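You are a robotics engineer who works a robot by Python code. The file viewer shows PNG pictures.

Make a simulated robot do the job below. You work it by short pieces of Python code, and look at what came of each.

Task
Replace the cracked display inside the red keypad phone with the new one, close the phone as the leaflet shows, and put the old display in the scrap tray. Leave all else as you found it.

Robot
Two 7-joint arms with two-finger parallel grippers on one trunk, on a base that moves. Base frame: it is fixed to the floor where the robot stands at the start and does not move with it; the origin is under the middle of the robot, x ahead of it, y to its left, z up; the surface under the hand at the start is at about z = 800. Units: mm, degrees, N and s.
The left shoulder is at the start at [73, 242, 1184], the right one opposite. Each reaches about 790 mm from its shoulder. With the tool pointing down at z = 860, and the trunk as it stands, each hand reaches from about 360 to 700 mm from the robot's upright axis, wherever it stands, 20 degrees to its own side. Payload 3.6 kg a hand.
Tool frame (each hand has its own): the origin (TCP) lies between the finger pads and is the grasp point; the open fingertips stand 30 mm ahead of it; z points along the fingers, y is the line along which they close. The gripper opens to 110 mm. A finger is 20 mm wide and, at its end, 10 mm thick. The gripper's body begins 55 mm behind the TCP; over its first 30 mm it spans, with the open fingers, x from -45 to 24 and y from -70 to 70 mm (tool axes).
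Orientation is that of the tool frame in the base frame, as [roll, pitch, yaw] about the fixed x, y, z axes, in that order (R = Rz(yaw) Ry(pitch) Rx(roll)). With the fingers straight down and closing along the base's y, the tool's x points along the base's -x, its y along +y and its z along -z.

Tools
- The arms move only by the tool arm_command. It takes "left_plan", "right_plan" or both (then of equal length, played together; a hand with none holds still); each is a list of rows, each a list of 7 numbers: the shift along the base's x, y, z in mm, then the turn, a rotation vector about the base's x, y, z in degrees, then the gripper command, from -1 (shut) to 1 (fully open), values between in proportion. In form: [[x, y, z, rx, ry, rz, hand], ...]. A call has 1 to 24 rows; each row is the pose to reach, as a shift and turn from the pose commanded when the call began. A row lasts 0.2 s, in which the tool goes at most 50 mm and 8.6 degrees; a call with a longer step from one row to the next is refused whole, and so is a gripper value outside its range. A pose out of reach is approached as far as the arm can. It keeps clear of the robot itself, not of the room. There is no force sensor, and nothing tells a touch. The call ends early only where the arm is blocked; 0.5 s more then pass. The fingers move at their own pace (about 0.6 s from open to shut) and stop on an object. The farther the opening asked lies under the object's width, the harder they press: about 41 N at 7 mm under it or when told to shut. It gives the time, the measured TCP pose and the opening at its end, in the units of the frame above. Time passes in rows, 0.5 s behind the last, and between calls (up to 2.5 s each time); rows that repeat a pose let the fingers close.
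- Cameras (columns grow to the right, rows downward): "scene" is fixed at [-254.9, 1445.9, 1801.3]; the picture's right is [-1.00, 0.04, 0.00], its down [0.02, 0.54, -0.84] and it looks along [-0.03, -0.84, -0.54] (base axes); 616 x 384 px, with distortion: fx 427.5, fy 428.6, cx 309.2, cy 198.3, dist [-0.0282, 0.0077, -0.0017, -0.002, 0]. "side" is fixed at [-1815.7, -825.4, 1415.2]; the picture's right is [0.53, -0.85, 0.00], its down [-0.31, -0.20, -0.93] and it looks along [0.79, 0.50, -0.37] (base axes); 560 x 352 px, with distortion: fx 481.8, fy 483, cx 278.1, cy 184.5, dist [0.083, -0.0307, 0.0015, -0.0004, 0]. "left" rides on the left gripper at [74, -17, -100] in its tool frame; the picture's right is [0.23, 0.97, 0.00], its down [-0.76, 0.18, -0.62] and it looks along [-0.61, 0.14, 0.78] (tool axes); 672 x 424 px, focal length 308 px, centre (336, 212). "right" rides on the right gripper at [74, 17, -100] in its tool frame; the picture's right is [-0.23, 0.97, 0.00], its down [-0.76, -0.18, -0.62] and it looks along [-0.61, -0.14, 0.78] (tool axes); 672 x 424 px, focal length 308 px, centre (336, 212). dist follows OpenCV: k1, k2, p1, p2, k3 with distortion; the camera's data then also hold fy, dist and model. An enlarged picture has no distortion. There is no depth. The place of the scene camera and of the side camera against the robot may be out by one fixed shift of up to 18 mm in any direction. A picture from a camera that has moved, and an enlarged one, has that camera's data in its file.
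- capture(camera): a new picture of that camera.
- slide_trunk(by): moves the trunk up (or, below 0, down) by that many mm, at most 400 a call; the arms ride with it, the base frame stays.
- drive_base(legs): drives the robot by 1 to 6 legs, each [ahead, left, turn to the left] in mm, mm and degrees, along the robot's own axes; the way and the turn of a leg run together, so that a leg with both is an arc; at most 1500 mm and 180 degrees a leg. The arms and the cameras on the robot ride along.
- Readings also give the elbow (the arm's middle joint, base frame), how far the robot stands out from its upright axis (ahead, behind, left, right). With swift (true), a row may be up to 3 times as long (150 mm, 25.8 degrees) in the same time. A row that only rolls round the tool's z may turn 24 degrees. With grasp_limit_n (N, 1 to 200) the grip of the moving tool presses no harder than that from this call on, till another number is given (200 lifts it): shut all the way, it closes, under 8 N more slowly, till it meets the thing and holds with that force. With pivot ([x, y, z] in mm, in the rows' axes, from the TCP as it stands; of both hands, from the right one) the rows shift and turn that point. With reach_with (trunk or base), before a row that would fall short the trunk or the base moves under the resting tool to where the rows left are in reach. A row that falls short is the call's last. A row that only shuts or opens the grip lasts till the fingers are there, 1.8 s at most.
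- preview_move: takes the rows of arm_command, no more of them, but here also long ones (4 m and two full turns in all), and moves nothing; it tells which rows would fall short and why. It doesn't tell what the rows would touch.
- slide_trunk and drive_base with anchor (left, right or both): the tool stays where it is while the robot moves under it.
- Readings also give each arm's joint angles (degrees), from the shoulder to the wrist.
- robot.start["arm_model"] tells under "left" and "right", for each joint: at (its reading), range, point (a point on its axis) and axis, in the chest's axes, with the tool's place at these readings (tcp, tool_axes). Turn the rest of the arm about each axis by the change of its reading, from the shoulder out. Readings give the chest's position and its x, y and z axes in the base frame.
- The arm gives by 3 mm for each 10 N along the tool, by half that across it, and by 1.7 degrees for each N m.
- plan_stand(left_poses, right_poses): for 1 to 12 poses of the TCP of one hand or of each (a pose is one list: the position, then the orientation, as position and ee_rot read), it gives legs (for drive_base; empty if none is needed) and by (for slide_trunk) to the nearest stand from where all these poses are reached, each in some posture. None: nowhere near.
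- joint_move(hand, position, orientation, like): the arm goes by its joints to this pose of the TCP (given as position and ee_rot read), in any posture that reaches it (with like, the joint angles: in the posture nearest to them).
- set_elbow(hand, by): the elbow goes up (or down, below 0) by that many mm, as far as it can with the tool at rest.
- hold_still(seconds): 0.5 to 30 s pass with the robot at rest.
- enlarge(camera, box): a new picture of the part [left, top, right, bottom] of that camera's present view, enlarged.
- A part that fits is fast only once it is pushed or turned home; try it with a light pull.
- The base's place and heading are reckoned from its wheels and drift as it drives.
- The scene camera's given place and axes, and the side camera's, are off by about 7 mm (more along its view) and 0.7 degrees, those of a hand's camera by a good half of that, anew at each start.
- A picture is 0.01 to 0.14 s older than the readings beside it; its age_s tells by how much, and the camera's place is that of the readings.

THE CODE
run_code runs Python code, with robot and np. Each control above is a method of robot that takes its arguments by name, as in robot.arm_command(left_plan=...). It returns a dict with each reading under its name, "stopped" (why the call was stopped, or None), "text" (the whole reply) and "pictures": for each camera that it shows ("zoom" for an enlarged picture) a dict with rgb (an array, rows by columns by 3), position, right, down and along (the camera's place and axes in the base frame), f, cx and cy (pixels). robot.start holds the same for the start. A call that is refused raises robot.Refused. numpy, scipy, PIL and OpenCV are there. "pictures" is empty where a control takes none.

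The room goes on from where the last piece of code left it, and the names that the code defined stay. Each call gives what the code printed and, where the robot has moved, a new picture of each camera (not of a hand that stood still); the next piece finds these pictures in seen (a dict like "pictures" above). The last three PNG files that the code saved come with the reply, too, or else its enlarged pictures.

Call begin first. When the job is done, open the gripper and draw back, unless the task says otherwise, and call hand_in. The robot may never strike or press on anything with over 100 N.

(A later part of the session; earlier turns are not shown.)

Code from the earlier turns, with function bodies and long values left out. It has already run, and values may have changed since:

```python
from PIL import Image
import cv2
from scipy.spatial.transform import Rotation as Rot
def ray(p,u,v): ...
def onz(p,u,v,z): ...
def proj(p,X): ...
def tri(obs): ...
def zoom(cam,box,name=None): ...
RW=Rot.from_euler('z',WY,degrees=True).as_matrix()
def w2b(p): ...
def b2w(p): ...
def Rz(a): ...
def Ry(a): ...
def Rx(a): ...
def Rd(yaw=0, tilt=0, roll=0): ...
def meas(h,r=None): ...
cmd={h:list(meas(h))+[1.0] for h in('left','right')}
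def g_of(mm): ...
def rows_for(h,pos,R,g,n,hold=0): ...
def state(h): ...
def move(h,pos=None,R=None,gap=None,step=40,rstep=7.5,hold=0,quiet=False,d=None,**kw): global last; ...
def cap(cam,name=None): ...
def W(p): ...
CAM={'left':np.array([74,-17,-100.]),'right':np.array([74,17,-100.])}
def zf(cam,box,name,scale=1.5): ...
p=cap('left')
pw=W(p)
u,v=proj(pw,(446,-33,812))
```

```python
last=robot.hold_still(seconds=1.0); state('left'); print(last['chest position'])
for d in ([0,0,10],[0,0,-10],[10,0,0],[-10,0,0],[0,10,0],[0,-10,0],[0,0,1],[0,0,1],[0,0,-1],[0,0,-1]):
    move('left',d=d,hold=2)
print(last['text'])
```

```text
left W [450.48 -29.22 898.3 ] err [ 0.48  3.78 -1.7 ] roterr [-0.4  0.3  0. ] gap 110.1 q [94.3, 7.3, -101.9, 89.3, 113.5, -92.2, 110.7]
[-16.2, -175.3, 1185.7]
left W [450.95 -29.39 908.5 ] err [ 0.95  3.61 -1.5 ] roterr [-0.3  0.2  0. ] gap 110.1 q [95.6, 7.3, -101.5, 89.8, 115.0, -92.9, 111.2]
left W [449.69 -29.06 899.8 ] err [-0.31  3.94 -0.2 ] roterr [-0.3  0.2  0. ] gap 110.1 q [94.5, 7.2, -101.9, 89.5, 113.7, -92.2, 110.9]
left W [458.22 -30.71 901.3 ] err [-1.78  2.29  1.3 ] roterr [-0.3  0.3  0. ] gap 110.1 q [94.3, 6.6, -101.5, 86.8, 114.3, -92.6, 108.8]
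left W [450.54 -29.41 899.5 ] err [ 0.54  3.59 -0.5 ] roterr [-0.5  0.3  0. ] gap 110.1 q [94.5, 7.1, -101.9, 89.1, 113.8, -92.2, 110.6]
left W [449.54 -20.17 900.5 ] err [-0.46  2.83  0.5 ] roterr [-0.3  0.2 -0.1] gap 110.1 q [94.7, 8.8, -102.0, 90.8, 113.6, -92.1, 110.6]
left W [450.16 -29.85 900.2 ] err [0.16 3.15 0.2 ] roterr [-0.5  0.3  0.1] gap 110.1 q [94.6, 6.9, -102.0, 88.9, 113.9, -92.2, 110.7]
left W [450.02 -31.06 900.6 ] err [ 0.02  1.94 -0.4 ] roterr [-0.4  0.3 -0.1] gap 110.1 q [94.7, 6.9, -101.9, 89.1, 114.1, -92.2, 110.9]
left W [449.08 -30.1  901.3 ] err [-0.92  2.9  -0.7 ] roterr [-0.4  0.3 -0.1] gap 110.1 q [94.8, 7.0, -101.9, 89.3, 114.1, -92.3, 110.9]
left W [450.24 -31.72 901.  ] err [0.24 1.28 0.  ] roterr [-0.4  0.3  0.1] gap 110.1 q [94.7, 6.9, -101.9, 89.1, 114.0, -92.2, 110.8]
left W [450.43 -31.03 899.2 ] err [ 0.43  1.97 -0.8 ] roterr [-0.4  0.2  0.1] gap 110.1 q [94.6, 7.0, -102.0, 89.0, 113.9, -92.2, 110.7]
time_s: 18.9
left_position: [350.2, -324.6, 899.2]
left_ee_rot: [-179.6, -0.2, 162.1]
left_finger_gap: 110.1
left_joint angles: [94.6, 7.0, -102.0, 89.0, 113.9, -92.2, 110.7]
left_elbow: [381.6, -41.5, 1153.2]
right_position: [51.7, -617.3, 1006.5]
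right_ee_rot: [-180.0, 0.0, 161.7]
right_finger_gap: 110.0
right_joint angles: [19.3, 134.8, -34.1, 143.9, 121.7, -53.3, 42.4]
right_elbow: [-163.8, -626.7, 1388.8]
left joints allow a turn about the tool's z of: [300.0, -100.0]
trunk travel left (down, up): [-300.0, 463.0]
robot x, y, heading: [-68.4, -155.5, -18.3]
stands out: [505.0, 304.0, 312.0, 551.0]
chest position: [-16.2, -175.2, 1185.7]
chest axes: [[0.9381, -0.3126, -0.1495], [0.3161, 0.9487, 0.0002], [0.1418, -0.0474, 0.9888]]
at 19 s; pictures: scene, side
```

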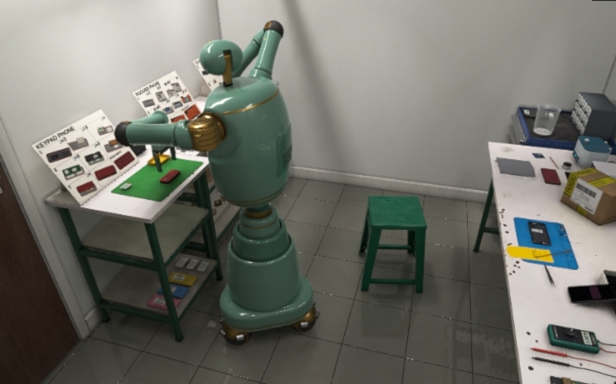

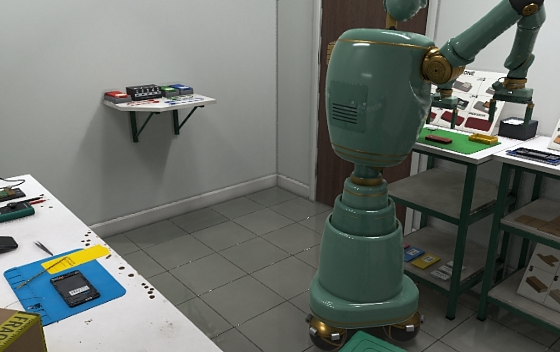

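```python
cmd['left'][0]=cmd['left'][0]+np.array([0,2.6,-0.3])
move('left',[500,60,900],Rd(0,0))
FL={}
for gp in (110,60,10):
    move('left',gap=gp,hold=2)
    FL[gp]=(zoom('left',[180,80,500,280]),last['left_finger_gap'])
    im=Image.fromarray(FL[gp][0]['rgb']); im.resize((im.width*2,im.height*2),Image.LANCZOS).save(f'f{gp}.png')
```

```text
left W [500.23  59.07 901.  ] err [ 0.23 -0.93  1.  ] roterr [-0.5  0.2 -0.1] gap 110.1 q [94.1, 20.0, -100.5, 89.4, 113.9, -92.6, 98.1]
left W [500.45  59.04 900.9 ] err [ 0.45 -0.96  0.9 ] roterr [-0.5  0.2  0. ] gap 110.1 q [94.2, 19.9, -100.6, 89.4, 113.9, -92.7, 98.2]
left W [500.51  58.85 901.1 ] err [ 0.51 -1.15  1.1 ] roterr [-0.5  0.3  0. ] gap 59.8 q [94.2, 19.9, -100.6, 89.3, 114.0, -92.7, 98.2]
left W [499.85  59.26 901.1 ] err [-0.15 -0.74  1.1 ] roterr [-0.1  0.  -0. ] gap 9.9 q [94.3, 20.0, -100.8, 89.9, 113.5, -92.6, 98.7]
at 23 s; pictures: scene, left, side, f110.png, f60.png, f10.png
```

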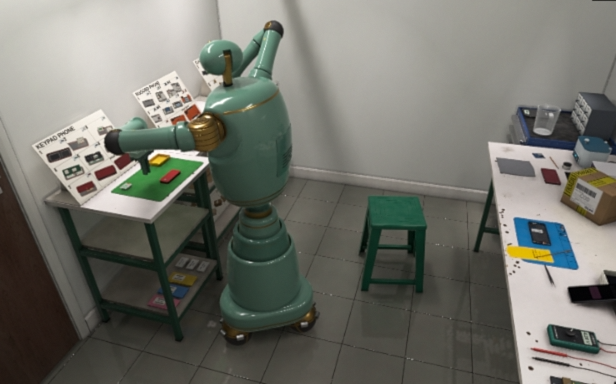

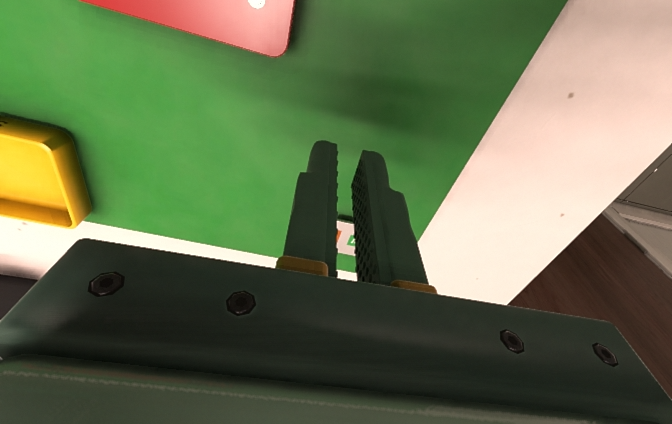

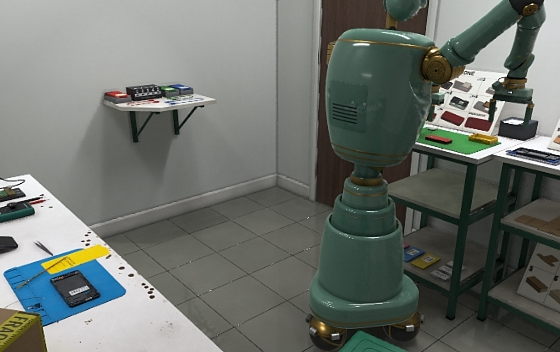

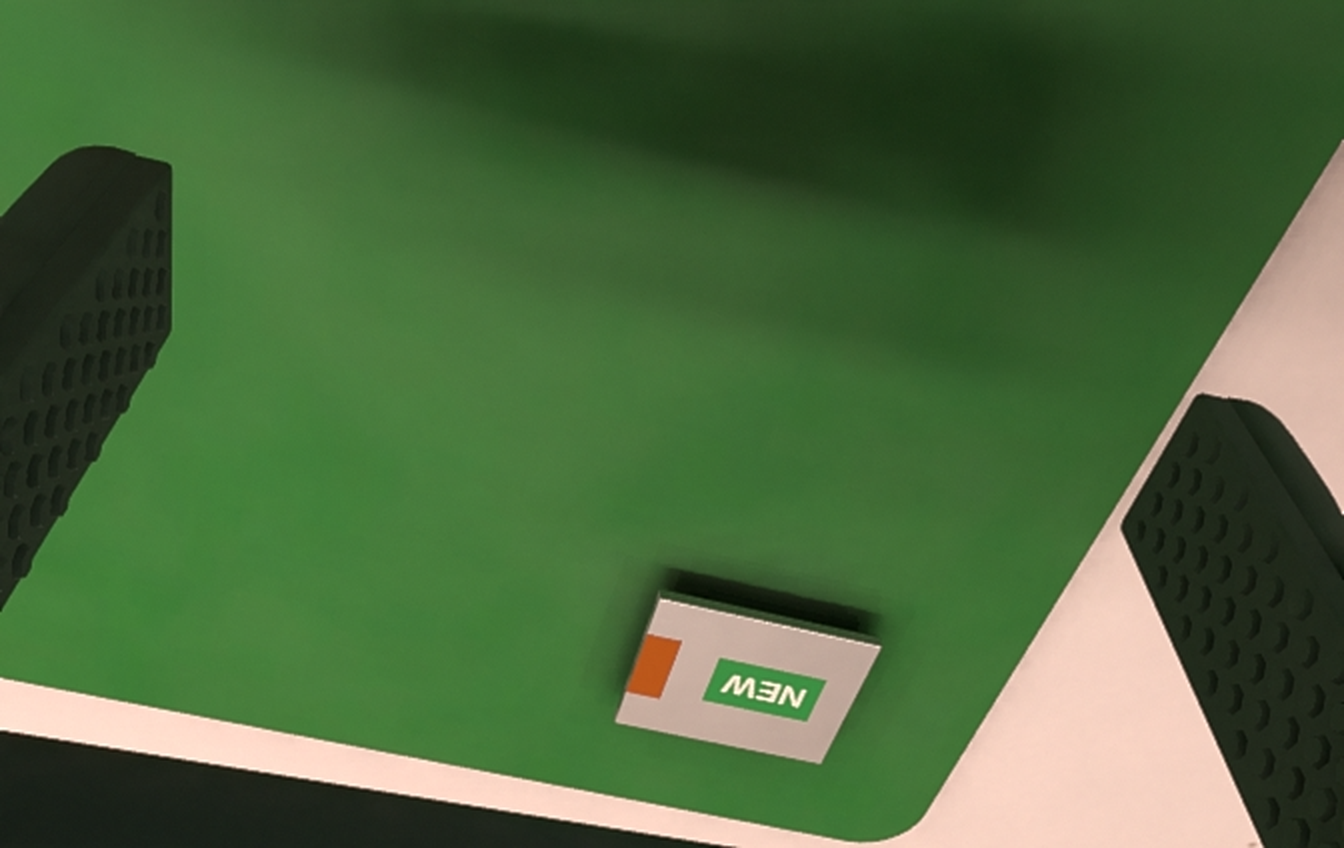

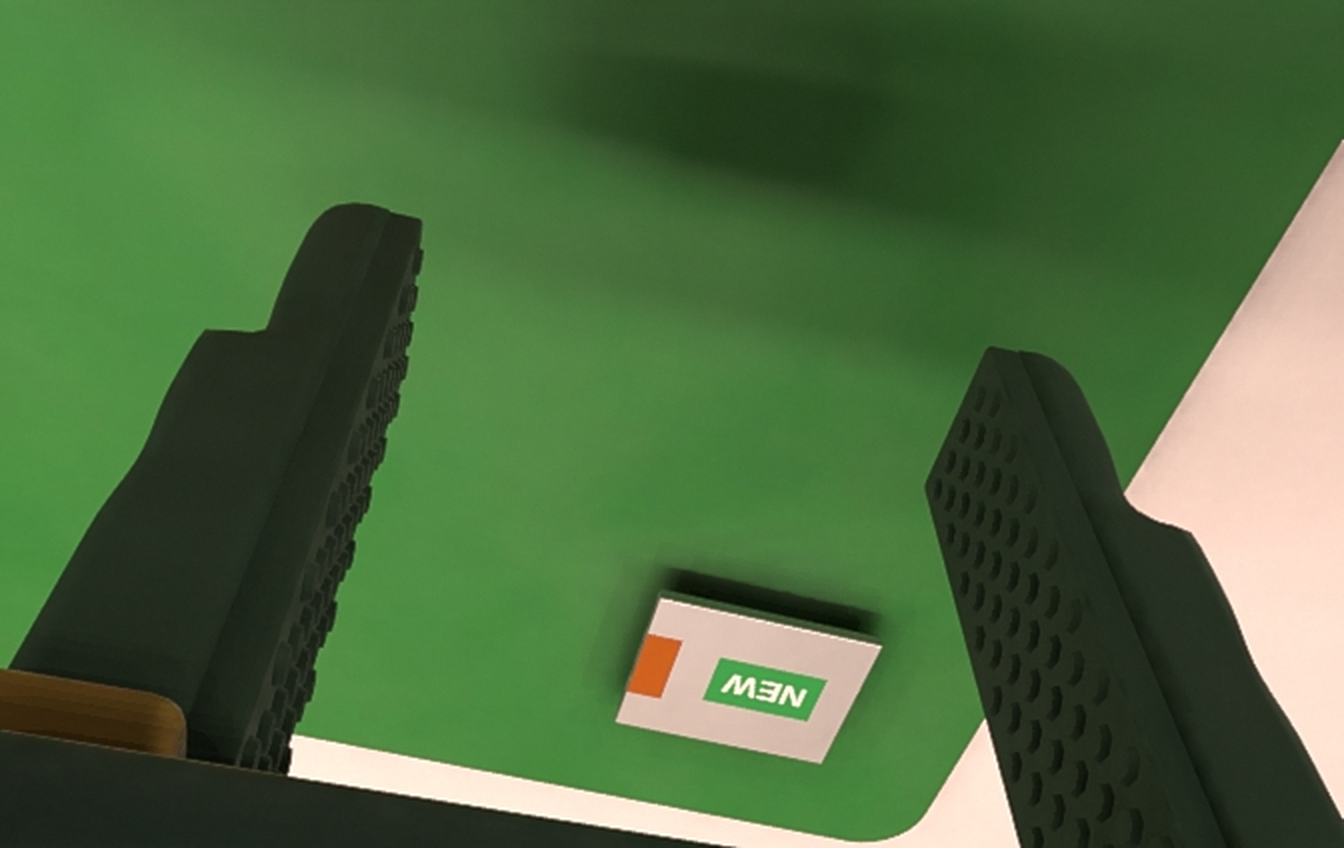

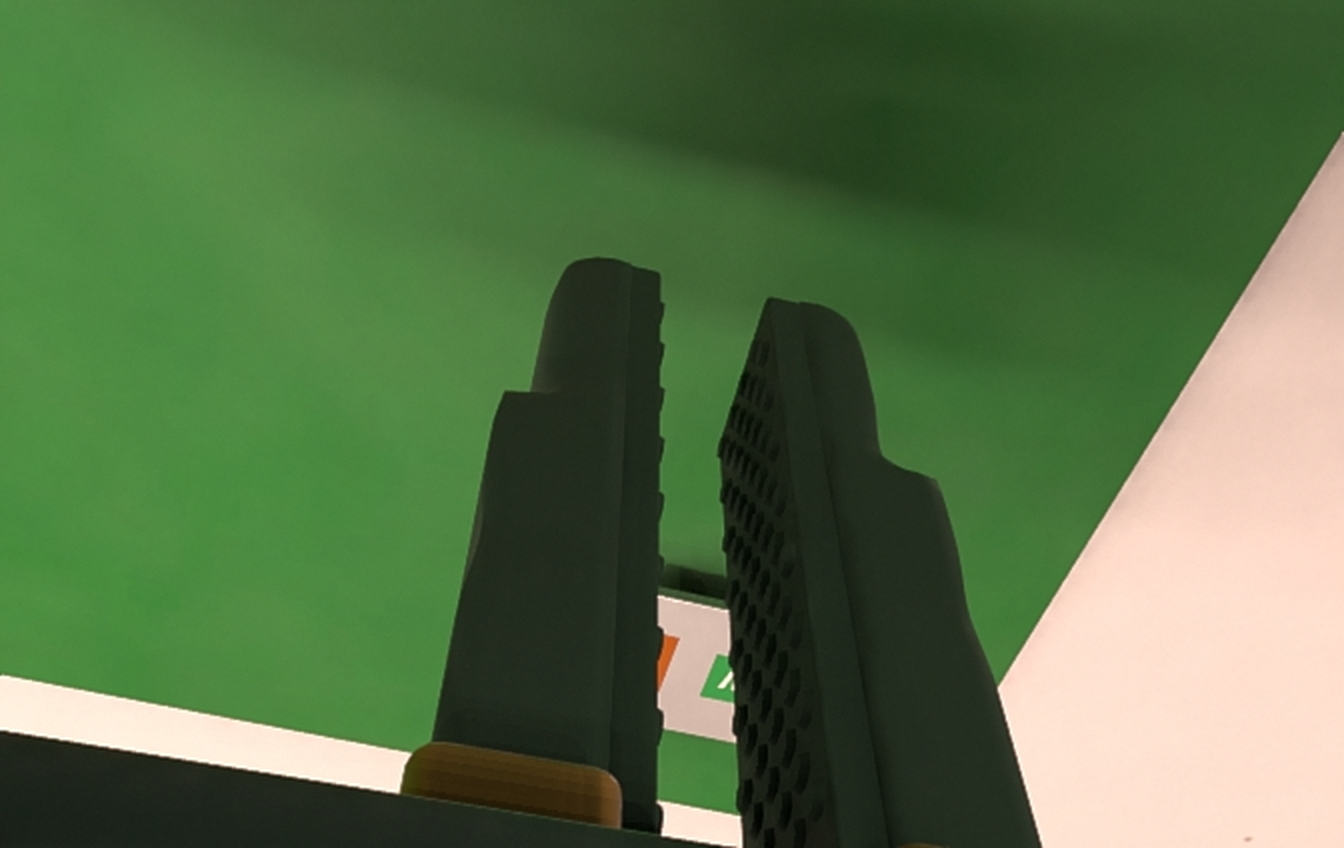

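```python
from scipy import ndimage as ndi
from PIL import ImageDraw
def rect(pw,c,half,z,s=8,yaw=0):
    # top view: up = +a (ahead), left = +b. half=(ha,hb)
    ha,hb=half; H=int(2*ha*s); Wd=int(2*hb*s)
    ii,jj=np.mgrid[0:H,0:Wd]
    da=ha-(ii+.5)/s; db=hb-(jj+.5)/s
    cs,sn=np.cos(np.radians(yaw)),np.sin(np.radians(yaw))
    X=np.stack([c[0]+cs*da-sn*db,c[1]+sn*da+cs*db,np.full(ii.shape,float(z))],-1)-pw['position']
    w=X@pw['along']
    u=pw['cx']+pw['f']*(X@pw['right'])/w; v=pw['cy']+pw['f']*(X@pw['down'])/w
    return cv2.remap(pw['rgb'],(u+PIXOFF).astype(np.float32),(v+PIXOFF).astype(np.float32),cv2.INTER_CUBIC)
PIXOFF=-0.5
def grid(img,c,half,s,stepmm=10,gain=1.0,gamma=1.0):
    im=Image.fromarray((np.clip((img/255.)**gamma*gain,0,1)*255).astype(np.uint8)); d=ImageDraw.Draw(im,'RGBA'); ha,hb=half
    for a in np.arange(np.ceil((c[0]-ha)/stepmm)*stepmm,c[0]+ha,stepmm):
        y=(ha-(a-c[0]))*s-.5; d.line([(0,y),(im.width,y)],fill=(255,255,0,70)); d.text((2,y),f'{a:g}',fill=(255,255,0,255))
    for b in np.arange(np.ceil((c[1]-hb)/stepmm)*stepmm,c[1]+hb,stepmm):
        x=(hb-(b-c[1]))*s-.5; d.line([(x,0),(x,im.height)],fill=(255,255,0,70)); d.text((x+2,2),f'{b:g}',fill=(255,255,0,255))
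    return im
move('left',[470,-10,1020],Rd(0,5),gap=110)
p=cap('left'); pw=W(p)
tp,tR=meas('left')
print(tR.T@(pw['position']-tp), tR.T@np.stack([pw['right'],pw['down'],pw['along']],1)*100)
print({k:v for k,v in FL[110][0].items() if k!='rgb'})
pz=W(zoom('left',[130,0,540,260]))
grid(rect(pz,(480,-10),(150,230),800,3),(480,-10),(150,230),3,20).save('a.png')
```

```text
left W [ 469.82  -10.43 1020.5 ] err [-0.18 -0.43  0.5 ] roterr [0.1  0.1  0.01] gap 110.1 q [109.1, 11.0, -97.7, 93.7, 126.0, -100.1, 113.3]
[  73.86  -17.7  -100.81] [[ 22.66 -76.27 -60.57]
 [ 97.4   17.72  14.13]
 [ -0.04 -62.2   78.29]]
{'position': array([ 349.6, -245.7, 1000.2]), 'right': array([ 0.09,  1.  , -0.01]), 'down': array([ 0.78, -0.06,  0.62]), 'along': array([ 0.62, -0.06, -0.79]), 'f': 646.4, 'cx': 327.6, 'cy': 279.2, 'age_s': 0.102}
at 24 s; pictures: scene, left, side, a.png
```

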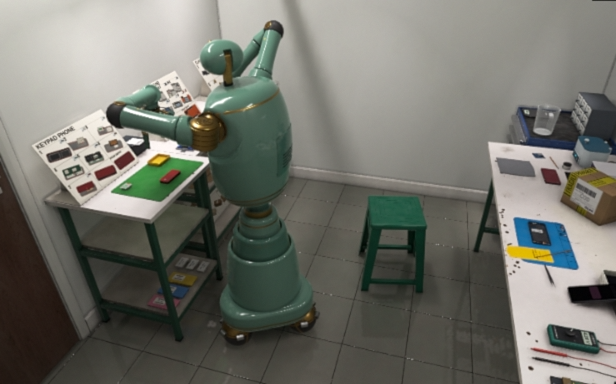

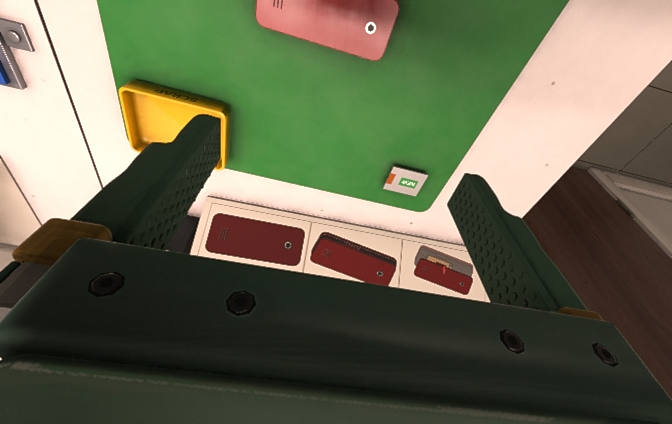

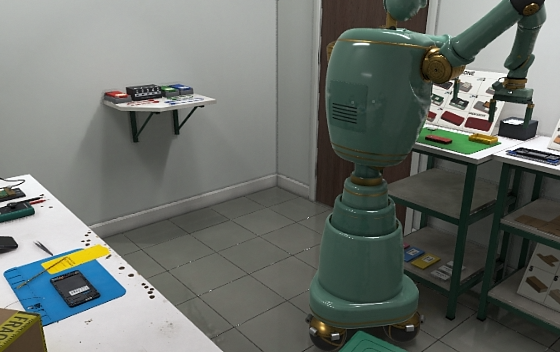

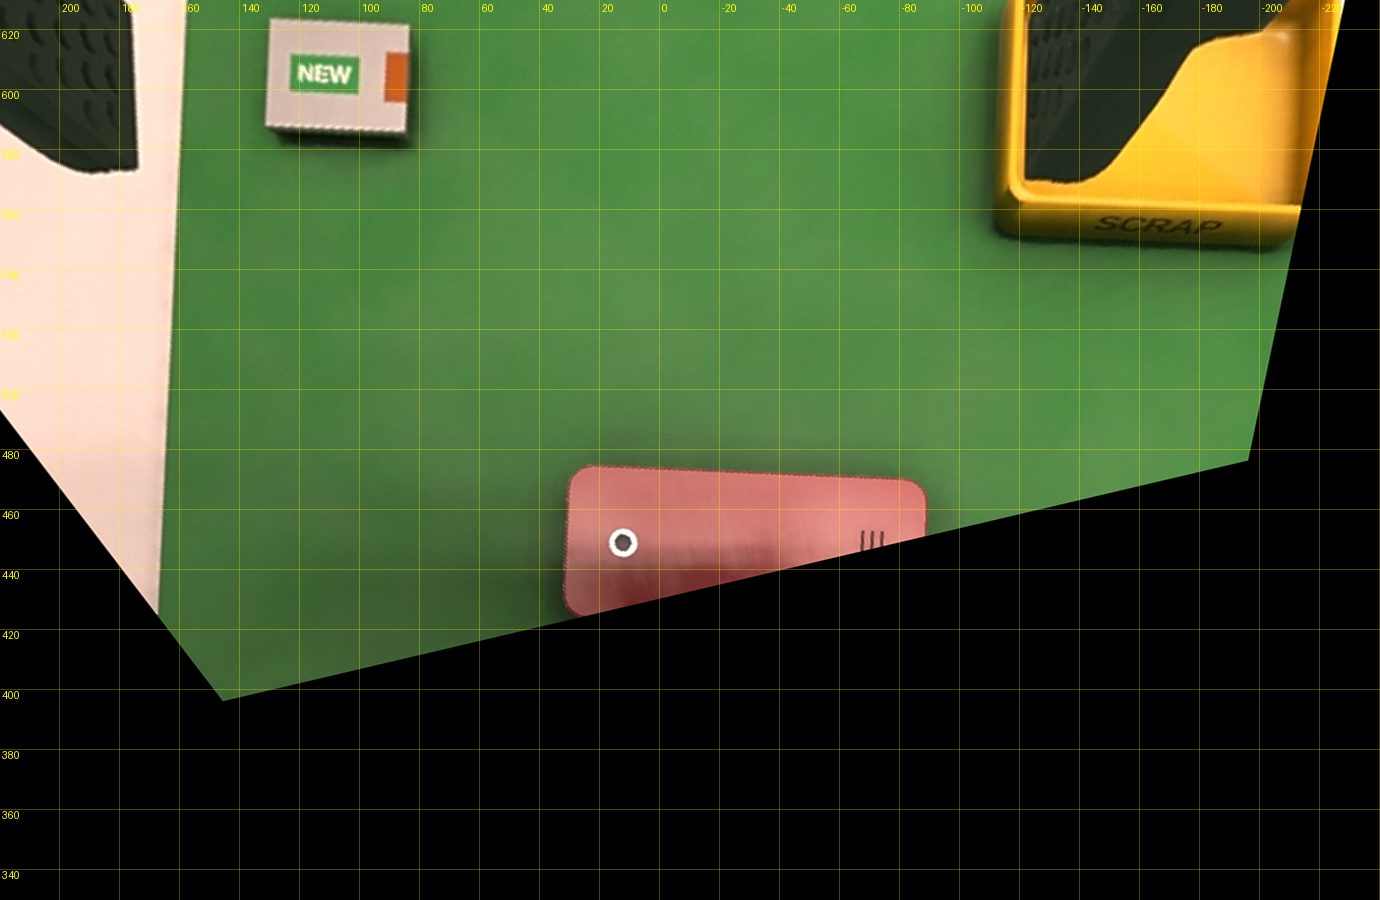

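```python
FE={'ring':np.array([446,11.,817]),'slot':np.array([443,-69.,817]),'tab':np.array([598,86.,808]),'label':np.array([599,110.,808])}
def zoom_at(h,pw,X,rad):
    u,v=proj(pw,X); dist=(np.array(X)-pw['position'])@pw['along']
    r=max(35,rad*pw['f']/dist)
    if dist<0 or not(8<u<664 and 8<v<416): return None
    hw=r*672/424
    l=np.clip(u-hw,0,max(0,672-2*hw)); t=np.clip(v-r,0,max(0,424-2*r))
    return W(zoom(h,[l,t,min(672,l+2*hw),min(424,t+2*r)]))
def blob(img,kind,s):
    f=img.astype(float); R,G,B=f[...,0],f[...,1],f[...,2]
    if kind=='ring':
        m=(G>0.5*(np.percentile(G,99)+np.median(G)))&(G>0.7*R); m=ndi.binary_fill_holes(m); A=np.pi*4.4**2
    elif kind=='slot':
        bg=ndi.median_filter(R[::4,::4],13); bg=cv2.resize(bg,R.shape[::-1]); m0=(R<0.68*bg)
        m=ndi.binary_closing(m0,np.ones((3,int(4*s)))); m=ndi.binary_opening(m,np.ones((s,s))); A=14*7
    elif kind=='tab':
        m=(R>1.6*G)&(R>2.3*B)&(R>60); A=16*7
    elif kind=='label':
        m=(G>1.25*R); m=ndi.binary_fill_holes(m); A=12*22
    L,n=ndi.label(m); best=None
    for i in range(1,n+1):
        mm=L==i; a=mm.sum()/s/s
        if 0.7*A<a<1.4*A and not(mm[0].any() or mm[-1].any() or mm[:,0].any() or mm[:,-1].any()):
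            best=(np.array(ndi.center_of_mass(mm)),a)
    return best
OBS=[]; thumbs=[]
def observe(h,feats=None):
    pw=W(cap(h)); tp,tR=meas(h); out=[]
    for k in feats or FE:
        X=FE[k]; pz=zoom_at(h,pw,X,22)
        if pz is None: continue
        s=8; half=(20,20); img=rect(pz,X,half,X[2],s); b=blob(img,k,s)
        if b is None: continue
        Y=np.array([X[0]+20-(b[0][0]+.5)/s,X[1]+20-(b[0][1]+.5)/s,X[2]])
        d=Y-pz['position']; w=d@pz['along']
        OBS.append(dict(h=h,k=k,xy=np.array([d@pz['right']/w,d@pz['down']/w]),pos=pz['position'],Rc=np.stack([pz['right'],pz['down'],pz['along']],1),tp=tp,tR=tR,t=last['time_s']))
        im=img.copy(); cv2.circle(im,(int(b[0][1]),int(b[0][0])),3,(0,0,255),-1); thumbs.append(cv2.resize(im,(120,120)))
        out.append((k,np.round(Y[:2],1).tolist(),round(b[1])))
    print('  ',tR.T@(pw['position']-tp),out)
def sheet(name):
    n=len(thumbs); cols=10; im=np.zeros((120*((n+cols-1)//cols),120*cols,3),np.uint8)
    for i,t in enumerate(thumbs): im[120*(i//cols):120*(i//cols+1),120*(i%cols):120*(i%cols+1)]=t
    Image.fromarray(im).save(name)
def lookpose(h,X,dist,R):
    # put X in the free middle of the view
    dv=np.array([-0.40,0.115 if h=='left' else -0.115,0.91]); dv/=np.linalg.norm(dv)
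    return np.array(X)-R@(CAM[h]+dv*dist)
observe('left')
views=[((490,10,812),280,Rd(0,5)),((490,10,812),280,Rd(-35,10)),((445,-28,817),200,Rd(-50,0)),((445,-28,817),200,Rd(-90,0)),((445,-28,817),220,Rd(-90,25)),((445,-28,817),200,Rd(0,-22)),((445,-28,817),210,Rd(0,25)),((445,-28,817),200,Rd(40,0))]
for X,ds,R in views:
    pos=lookpose('left',X,ds,R); print(pos)
    if not move('left',pos,R,hold=2): break
    observe('left')
sheet('a.png')
```

```text
[  73.86  -17.7  -100.81] [('ring', [445.8, 10.0], 57), ('tab', [598.7, 85.0], 113), ('label', [599.7, 108.2], 275)]
[438.74  -5.18 962.74]
left W [436.58  -6.82 964.9 ] err [-2.16 -1.65  2.16] roterr [ 0.1   0.2  -0.09] gap 110.1 q [104.1, 12.3, -101.4, 101.7, 116.8, -94.4, 118.3]
   [ 73.5  -17.66 -99.83] [('ring', [446.4, 8.7], 60), ('slot', [443.0, -70.2], 103), ('tab', [601.7, 84.8], 116), ('label', [602.8, 108.2], 282)]
[428.7   34.39 957.7 ]
left W [427.94  34.32 957.6 ] err [-0.76 -0.07 -0.1 ] roterr [-0.18  0.25 -0.15] gap 110.1 q [97.0, 24.6, -95.6, 114.0, 106.4, -94.5, 84.5]
   [  72.36  -17.08 -101.26] [('ring', [450.8, 9.0], 59), ('slot', [447.4, -69.4], 101), ('tab', [605.7, 83.3], 90)]
[436.59 -27.29 898.88]
left W [435.68 -24.78 900.  ] err [-0.91  2.51  1.12] roterr [-0.13  0.15 -0.1 ] gap 110.1 q [90.4, 8.7, -97.7, 92.8, 111.5, -97.7, 65.5]
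   [  72.38  -17.92 -100.54] [('ring', [453.5, 9.9], 62), ('slot', [449.9, -69.8], 104)]
[439.02 -22.05 898.88]
left W [439.15 -21.55 898.1 ] err [ 0.14  0.5  -0.78] roterr [0.1 0.2 0.1] gap 110.1 q [86.0, 9.6, -92.6, 92.7, 110.2, -104.1, 27.0]
   [  73.36  -18.1  -100.61] [('ring', [454.9, 8.1], 60), ('slot', [451.6, -71.0], 104)]
[436.72  26.93 901.8 ]
left W [436.21  24.71 902.6 ] err [-0.5  -2.22  0.8 ] roterr [0.3  0.18 0.02] gap 110.1 q [72.4, 31.3, -78.6, 108.2, 99.2, -83.5, 7.5]
   [  73.81  -17.29 -100.48] [('ring', [453.9, 7.8], 60), ('slot', [450.8, -69.9], 99)]
[470.16 -33.98 895.15]
left W [469.03 -34.55 895.6 ] err [-1.13 -0.57  0.45] roterr [-0.37 -0.    0.45] gap 110.1 q [90.8, -1.3, -100.6, 59.6, 141.9, -106.2, 93.6]
   [  73.67  -17.76 -100.08] [('ring', [448.2, 10.4], 58), ('slot', [445.1, -69.5], 105)]
[397.54 -35.13 895.25]
left W [395.93 -37.7  896.4 ] err [-1.61 -2.56  1.15] roterr [-0.45  0.1  -0.11] gap 110.1 q [101.5, 1.3, -115.1, 112.4, 86.3, -91.3, 147.3]
   [ 73.79 -15.6  -99.16] [('ring', [448.6, 10.4], 61), ('slot', [444.8, -68.9], 102), ('tab', [608.6, 89.0], 118), ('label', [610.1, 113.1], 288)]
[444.29 -36.41 898.88]
left W [443.21 -37.27 898.8 ] err [-1.08 -0.86 -0.08] roterr [-0.28  0.02  0.  ] gap 110.1 q [98.3, 4.5, -107.4, 89.0, 115.2, -85.9, 149.9]
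   [  75.05  -19.46 -100.47] [('ring', [447.0, 6.3], 60), ('slot', [443.7, -73.4], 103)]
at 39 s; pictures: scene, left, side, a.png
```

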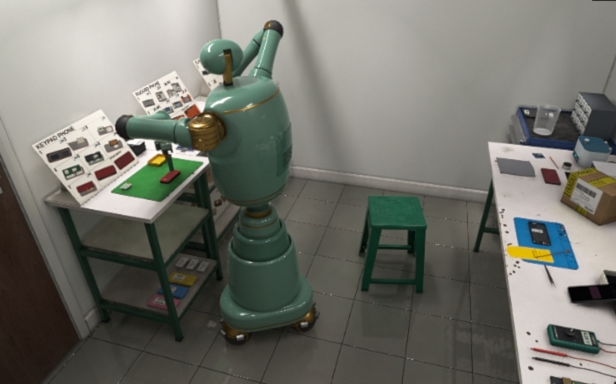

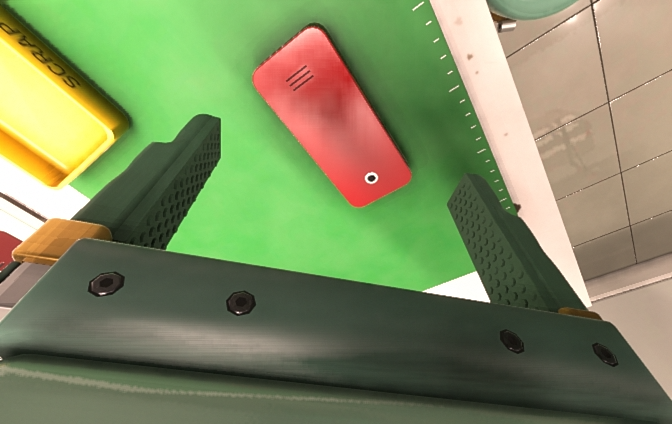

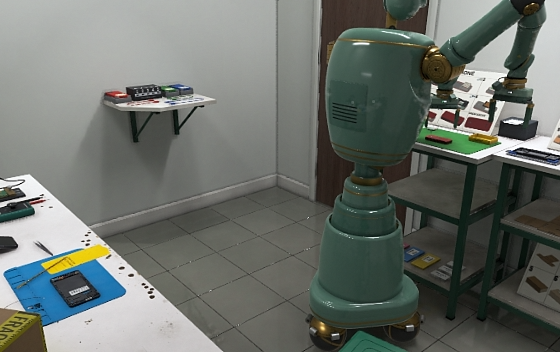

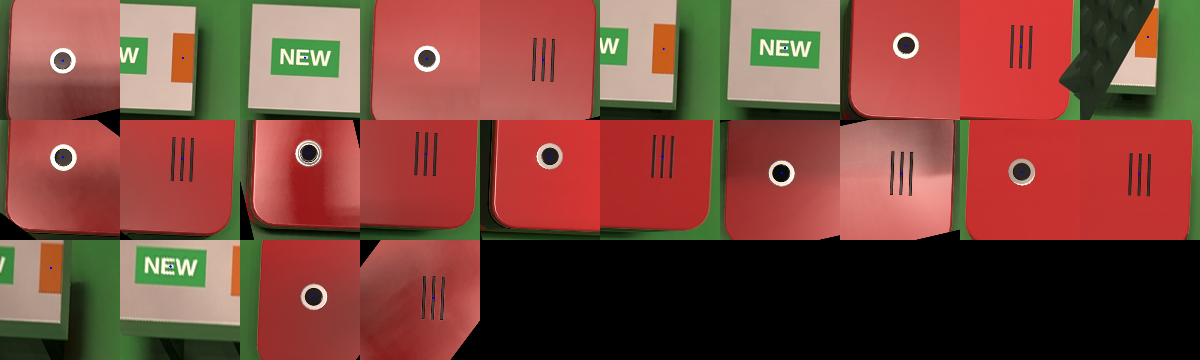

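```python
from scipy.optimize import least_squares
del OBS[9]
def nomR(h):
    s=1 if h=='left' else -1
    al=np.array([-74,17*s,0.]); al=np.array([-0.606,0.1405*s,0.783]); al/=np.linalg.norm(al)
    rt=np.array([0.2255*s,0.974,0.]); rt-=al*(rt@al); rt/=np.linalg.norm(rt); dn=np.cross(al,rt)
    return np.stack([rt,dn,al],1)
Ms=np.array([o['tR'].T@o['Rc'] for o in OBS]); print(Ms.mean(0)*100, Ms.std(0)*100, nomR('left')*100)
print(np.mean([o['tR'].T@(o['pos']-o['tp']) for o in OBS],0))
def fit(obs,mode,hands=('left',)):
    keys=sorted(set(o['k'] for o in obs)); nh=len(hands)
    def res(x):
        r=[]
        for o in obs:
            i=hands.index(o['h']); dt=x[6*i:6*i+3]; dR=Rot.from_rotvec(x[6*i+3:6*i+6],degrees=True).as_matrix()
            p1,R1=o['pos'],o['Rc']; p2,R2=o['tp']+o['tR']@CAM[o['h']],o['tR']@nomR(o['h'])
            if mode==0: p,R=p1,R1
            elif mode==1: p,R=p2,R2
            else: p=(p1+p2)/2; R=Rot.from_matrix([R1,R2]).mean().as_matrix()
            p=p+R@dt; R=R@dR
            j=6*nh+3*keys.index(o['k']); d=R.T@(x[j:j+3]-p)
            r+=list(d[:2]-o['xy']*d[2])
        for i in range(nh): r+=list(x[6*i:6*i+3]/4*0.5)+list(x[6*i+3:6*i+6]/0.4*0.5)
        return np.array(r)
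    x0=np.concatenate([np.zeros(6*nh)]+[FE[k] for k in keys])
    s=least_squares(res,x0); r=s.fun[:-6*nh]
    print('mode',mode,'rms',r.std(),'delta',s.x[:6*nh],{k:s.x[6*nh+3*i:6*nh+3*i+3] for i,k in enumerate(keys)})
    return s,keys
for m in (0,1,2): s,keys=fit(OBS,m); print(s.fun[:-6].reshape(-1,2).T)
```

```text
[[ 22.78 -76.17 -60.66]
 [ 97.37  17.76  14.27]
 [ -0.1  -62.31  78.21]] [[0.11 0.1  0.13]
 [0.03 0.07 0.11]
 [0.09 0.12 0.09]] [[ 22.57 -76.28 -60.6 ]
 [ 97.42  17.66  14.05]
 [ -0.02 -62.21  78.3 ]]
[  73.57  -17.45 -100.23]
mode 0 rms 0.4766303316204666 delta [-2.66  0.01  7.2  -0.05 -0.32 -0.37] {'label': array([597.85,  99.34, 813.62]), 'ring': array([450.6 ,   4.49, 818.72]), 'slot': array([447.81, -72.26, 818.18]), 'tab': array([597.08,  77.07, 813.5 ])}
[[-0.73 -0.04  0.03 -0.03  0.2   0.29  0.27 -0.    0.08 -0.23 -0.21 -0.04
  -0.    0.74  0.83 -0.24 -0.56 -0.78 -0.82 -0.24 -0.29  0.98  0.76]
 [-0.18 -0.13 -0.13  0.76  0.83  0.16  0.15 -0.69 -0.77 -0.84 -0.74  0.06
   0.34  0.17  0.48  0.04 -0.3  -0.06 -0.27 -0.06 -0.07  0.71  0.53]]
mode 1 rms 0.5269664456814439 delta [-5.57 -1.27  2.38 -0.99  0.71 -1.05] {'label': array([597.81, 103.91, 816.93]), 'ring': array([450.29,   5.89, 819.25]), 'slot': array([448.69, -72.35, 818.84]), 'tab': array([597.33,  81.25, 816.8 ])}
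[[-0.01 -0.4  -0.23  0.44  0.29 -0.03 -0.03  0.15 -0.6  -0.76 -0.67 -0.42
  -0.67  0.85  0.55 -0.2  -0.36  0.98  1.52  0.43  0.27 -0.44 -0.73]
 [-0.86 -0.18 -0.13  1.01  1.11  0.27  0.2   0.58  0.32  0.15 -0.07 -0.09
  -0.15 -0.01 -0.33 -0.56 -0.67  0.13  0.05 -0.04 -0.04 -0.37 -0.35]]
mode 2 rms 0.3425185456148185 delta [-4.07 -0.64  4.79 -0.52  0.18 -0.71] {'label': array([597.85, 101.6 , 815.28]), 'ring': array([450.45,   5.18, 818.97]), 'slot': array([448.24, -72.31, 818.5 ]), 'tab': array([597.22,  79.13, 815.15])}
[[-0.37 -0.23 -0.11  0.21  0.25  0.12  0.11  0.08 -0.24 -0.5  -0.44 -0.23
  -0.34  0.79  0.68 -0.22 -0.47  0.11  0.36  0.11  0.    0.26  0.  ]
 [-0.52 -0.15 -0.13  0.88  0.96  0.22  0.18 -0.05 -0.23 -0.34 -0.4  -0.01
   0.11  0.08  0.08 -0.26 -0.49  0.03 -0.12 -0.05 -0.05  0.17  0.09]]
at 39 s; pictures: none, as the robot has not moved
```

```python
FO={'left':[]}
for gp,pts in {110:[(-1,1,172,164),(-1,-1,172,330),(1,1,1199,394),(1,-1,1121,526)],60:[(-1,1,422,219),(1,1,990,346),(1,-1,924,487)],10:[(-1,1,661,272),(1,1,769,297),(1,-1,719,446)]}.items():
    p,g=FL[gp]
    for sy,sx,u,v in pts:
        FO['left'].append((sy,sx,g,np.array([((u+.5)/2-p['cx'])/p['f'],((v+.5)/2-p['cy'])/p['f']])))
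def fres(h,dt,dR,w,dl,zt=30,fs=1.0):
    R=nomR(h); p=CAM[h]+R@dt; R=R@dR; r=[]
    for sy,sx,g,xy in FO[h]:
        d=R.T@(np.array([sx*w,sy*(g/2+dl),zt])-p); r+=list(d[:2]-xy*fs*d[2])
    return r
f=lambda x: np.array(fres('left',x[:3],Rot.from_rotvec(x[3:6],degrees=True).as_matrix(),x[6],x[7])+list(x[3:6]/0.4*0.05))
s=least_squares(f,[0,0,0,0,0,0,10,0]); print(s.x,s.fun)
```

```text
[-3.27 -1.43  6.21 -0.64 -0.28 -0.73  9.72  0.97] [-0.02 -0.09 -0.07  0.11  0.08 -0.06 -0.05  0.15  0.14  0.05 -0.15  0.02
  0.03 -0.04 -0.07  0.06 -0.04 -0.01  0.16 -0.17 -0.08 -0.04 -0.09]
at 39 s; pictures: none, as the robot has not moved
```

```python
move('left',[430,60,980],Rd(0,0),quiet=True)
move('left',[420,280,1000],Rd(0,0))
cmd['right'][:2]=list(meas('right'))
move('right',[380,-250,1010],Rd(0,0))
move('right',[500,-20,900],Rd(0,0),hold=2)
FR={}
for gp in (110,60,10):
    move('right',gap=gp,hold=2)
    FR[gp]=(zoom('right',[172,80,492,280]),last['right_finger_gap'])
    im=Image.fromarray(FR[gp][0]['rgb']); im.resize((im.width*2,im.height*2),Image.LANCZOS).save(f'f{gp}.png')
```

```text
left W [419.49 278.77 999.6 ] err [-0.51 -1.23 -0.4 ] roterr [-0.3  0.1  0.1] gap 110.1 q [106.9, 64.1, -99.3, 121.3, 125.4, -104.6, 90.3]
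right W [ 380.43 -250.5  1008.8 ] err [ 0.43 -0.5  -1.2 ] roterr [-0.4  0.3 -0.3] gap 110.0 q [-29.8, 136.9, 30.5, 129.9, 127.1, -65.3, 79.1]
right W [ 436.33 -139.71  956.4 ] err [ -63.67 -119.71   56.4 ] roterr [-0.1  0.2  0. ] gap 110.0 q [-66.7, 146.6, 65.1, 113.0, 119.3, -83.2, 99.4]
right W [ 436.33 -139.71  956.1 ] err [ -63.67 -119.71   56.1 ] roterr [-0.1  0.2  0. ] gap 110.0 q [-66.8, 146.7, 65.1, 112.9, 119.3, -83.2, 99.3]
right W [ 436.36 -139.8   956.1 ] err [ -63.64 -119.8    56.1 ] roterr [-0.1  0.3  0.1] gap 60.1 q [-66.7, 146.7, 65.0, 112.8, 119.4, -83.2, 99.2]
right W [ 436.42 -139.99  956.3 ] err [ -63.58 -119.99   56.3 ] roterr [-0.1  0.3  0.1] gap 10.2 q [-66.7, 146.7, 65.0, 112.8, 119.5, -83.2, 99.1]
at 49 s; pictures: scene, right, left, side, f110.png, f60.png, f10.png
```

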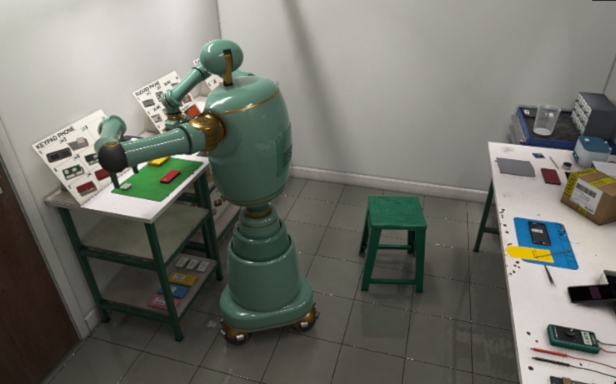

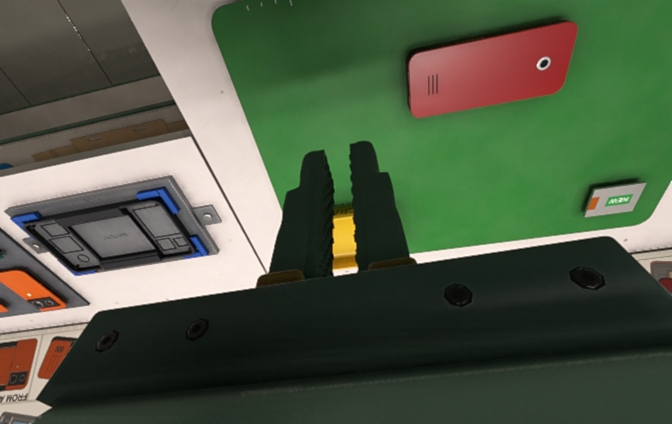

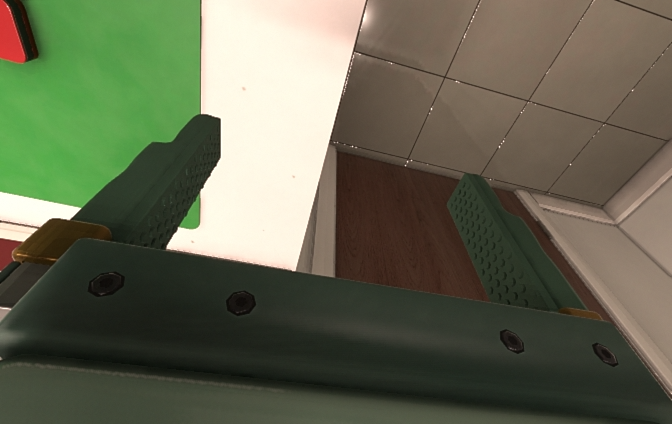

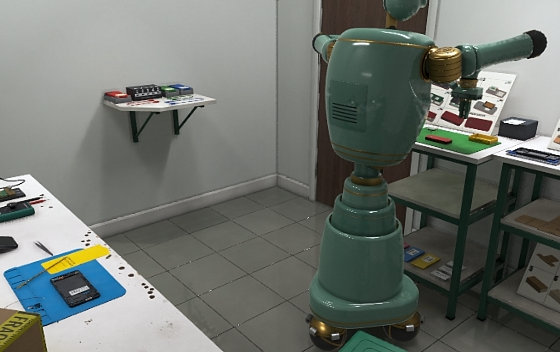

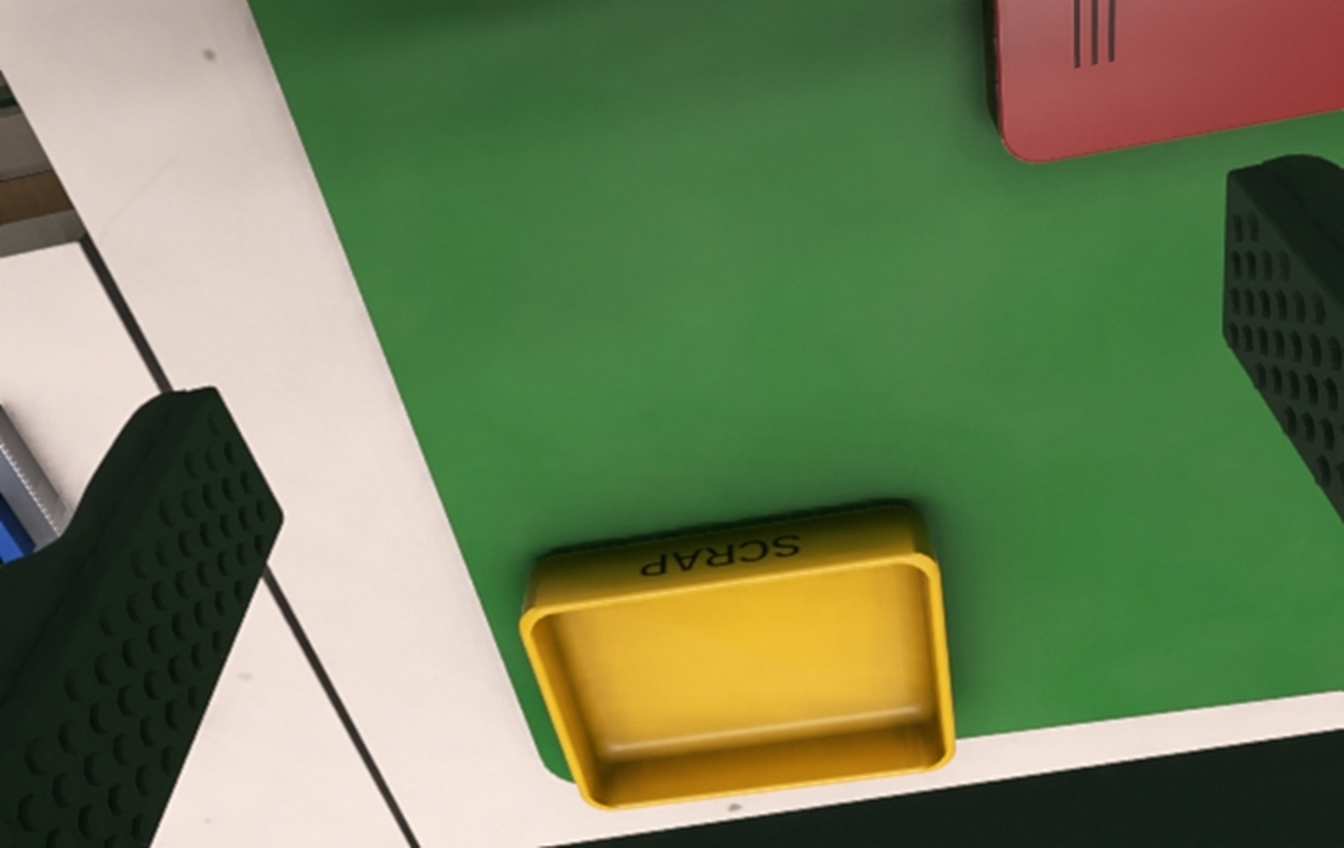

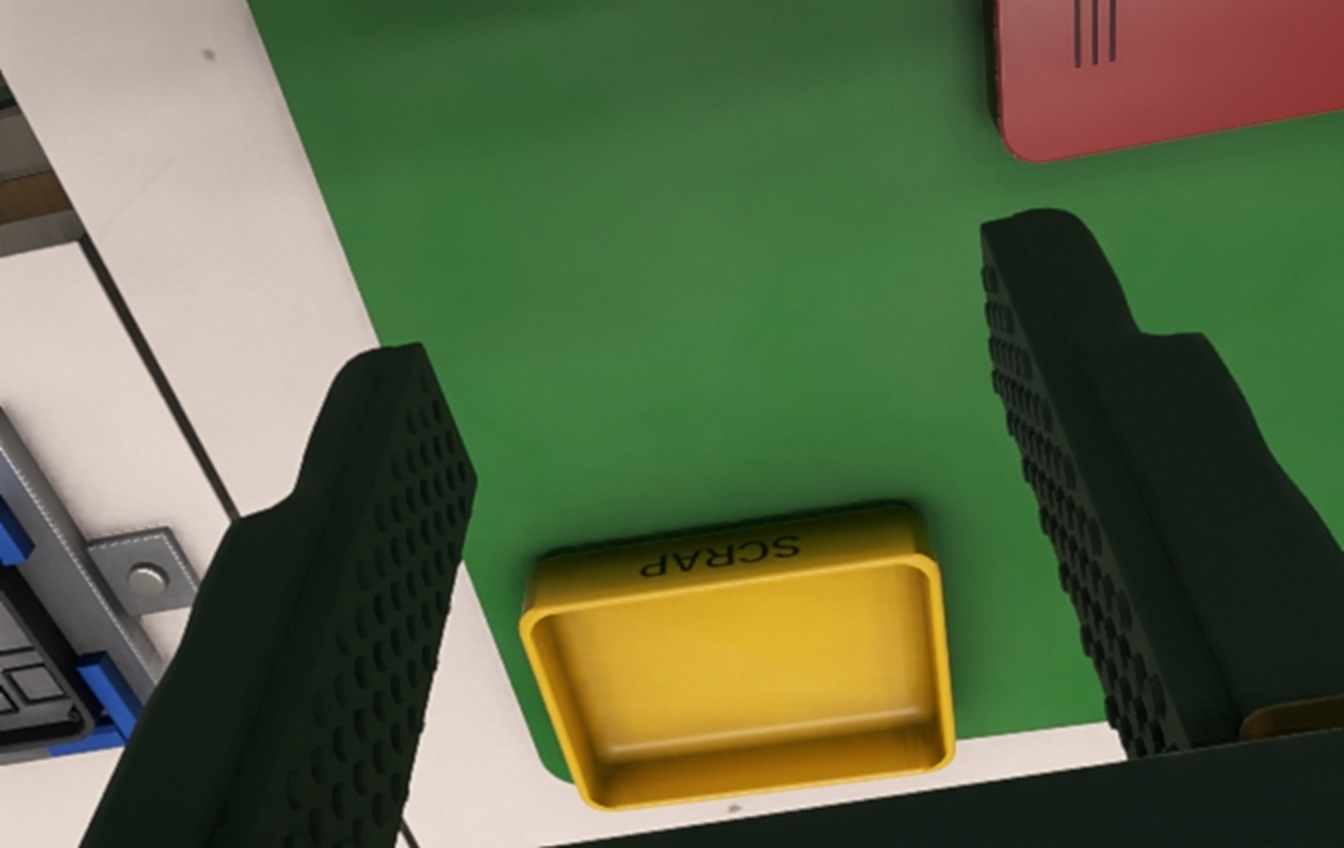

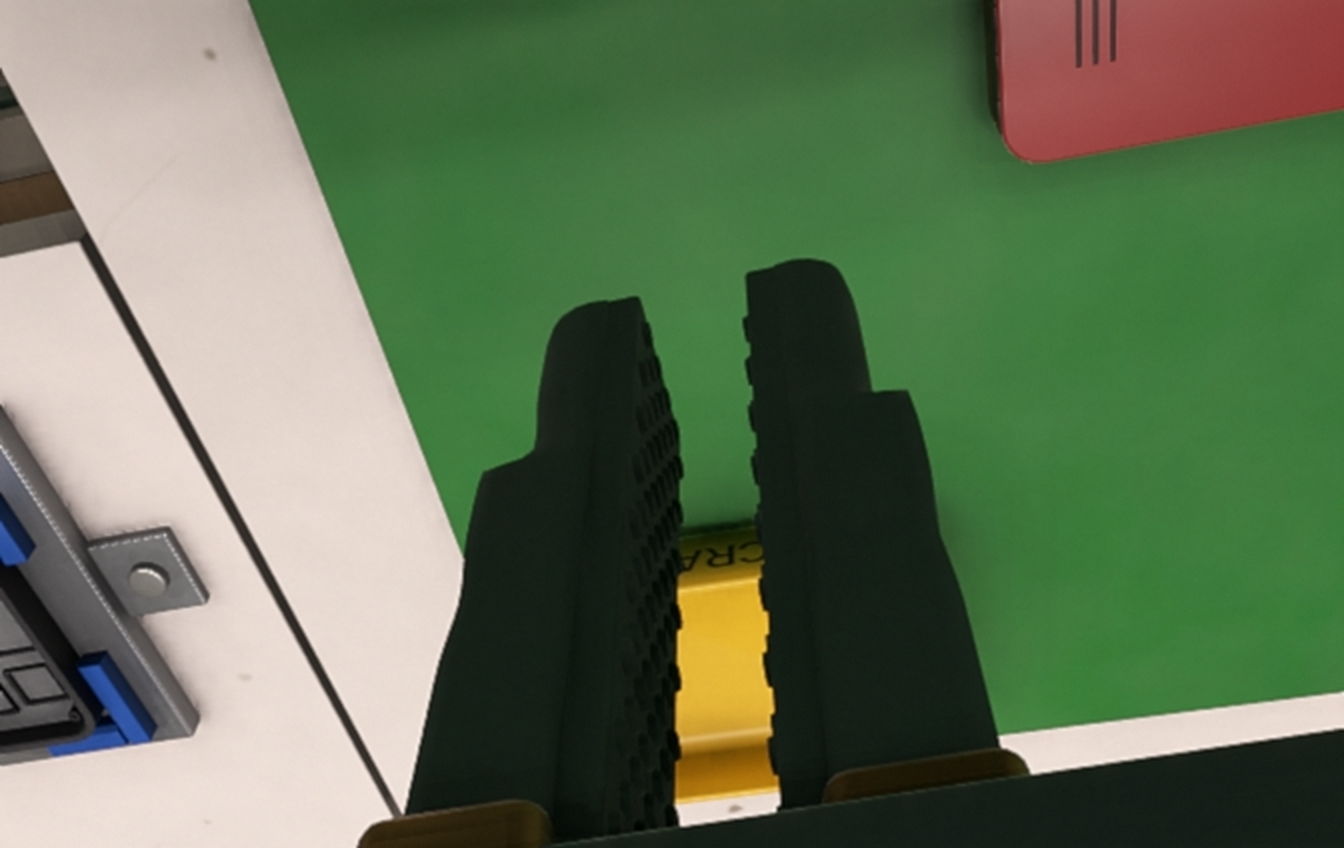

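```python
print(last['text'][:300])
cmd['right'][:2]=list(meas('right'))
_move=move
def move(h,*a,**k):
    ok=_move(h,*a,**k)
    p,R=meas(h); e=np.linalg.norm(p-cmd[h][0])
    if e>8:
        print('FELL SHORT',e,last['text'][:400]); cmd[h][:2]=[p,R]; return False
    return ok
move('right',[390,-270,1060],Rd(0,0))
def jmove(h,pos,R,like):
    global last
    last=robot.joint_move(hand=h,position=[float(x) for x in w2b(pos)],orientation=[float(x) for x in Rot.from_matrix(RW@R).as_euler('xyz',degrees=True)],like=like)
    cmd[h][:2]=[np.array(pos,float),R]; print(last['stopped']); state(h)
jmove('right',[420,-260,1050],Rd(0,0),[108,55,-99,120,125,-104,92])
```

```text
time_s: 49.3
left_position: [416.1, -19.8, 999.6]
left_ee_rot: [-179.9, -0.1, 162.2]
left_finger_gap: 110.1
left_joint angles: [106.7, 63.9, -98.7, 121.4, 125.8, -105.4, 90.9]
left_elbow: [314.6, 250.9, 1202.4]
right_position: [303.2, -423.9, 956.3]
right_ee_rot: [-179.9, -0.3, 162.1]
right_finger_g
right W [ 392.08 -269.85 1060.1 ] err [2.08 0.15 0.1 ] roterr [ 0.3 -0.3  0.2] gap 10.2 q [-41.3, 120.6, 57.3, 125.9, 137.0, -97.2, 88.4]
None
right W [ 419.63 -260.16 1050.  ] err [-0.37 -0.16  0.  ] roterr [-0.1 -0.1  0.1] gap 10.2 q [113.8, 58.5, -97.8, 120.0, 135.1, -110.4, 96.2]
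at 56 s; pictures: scene, right, side
```

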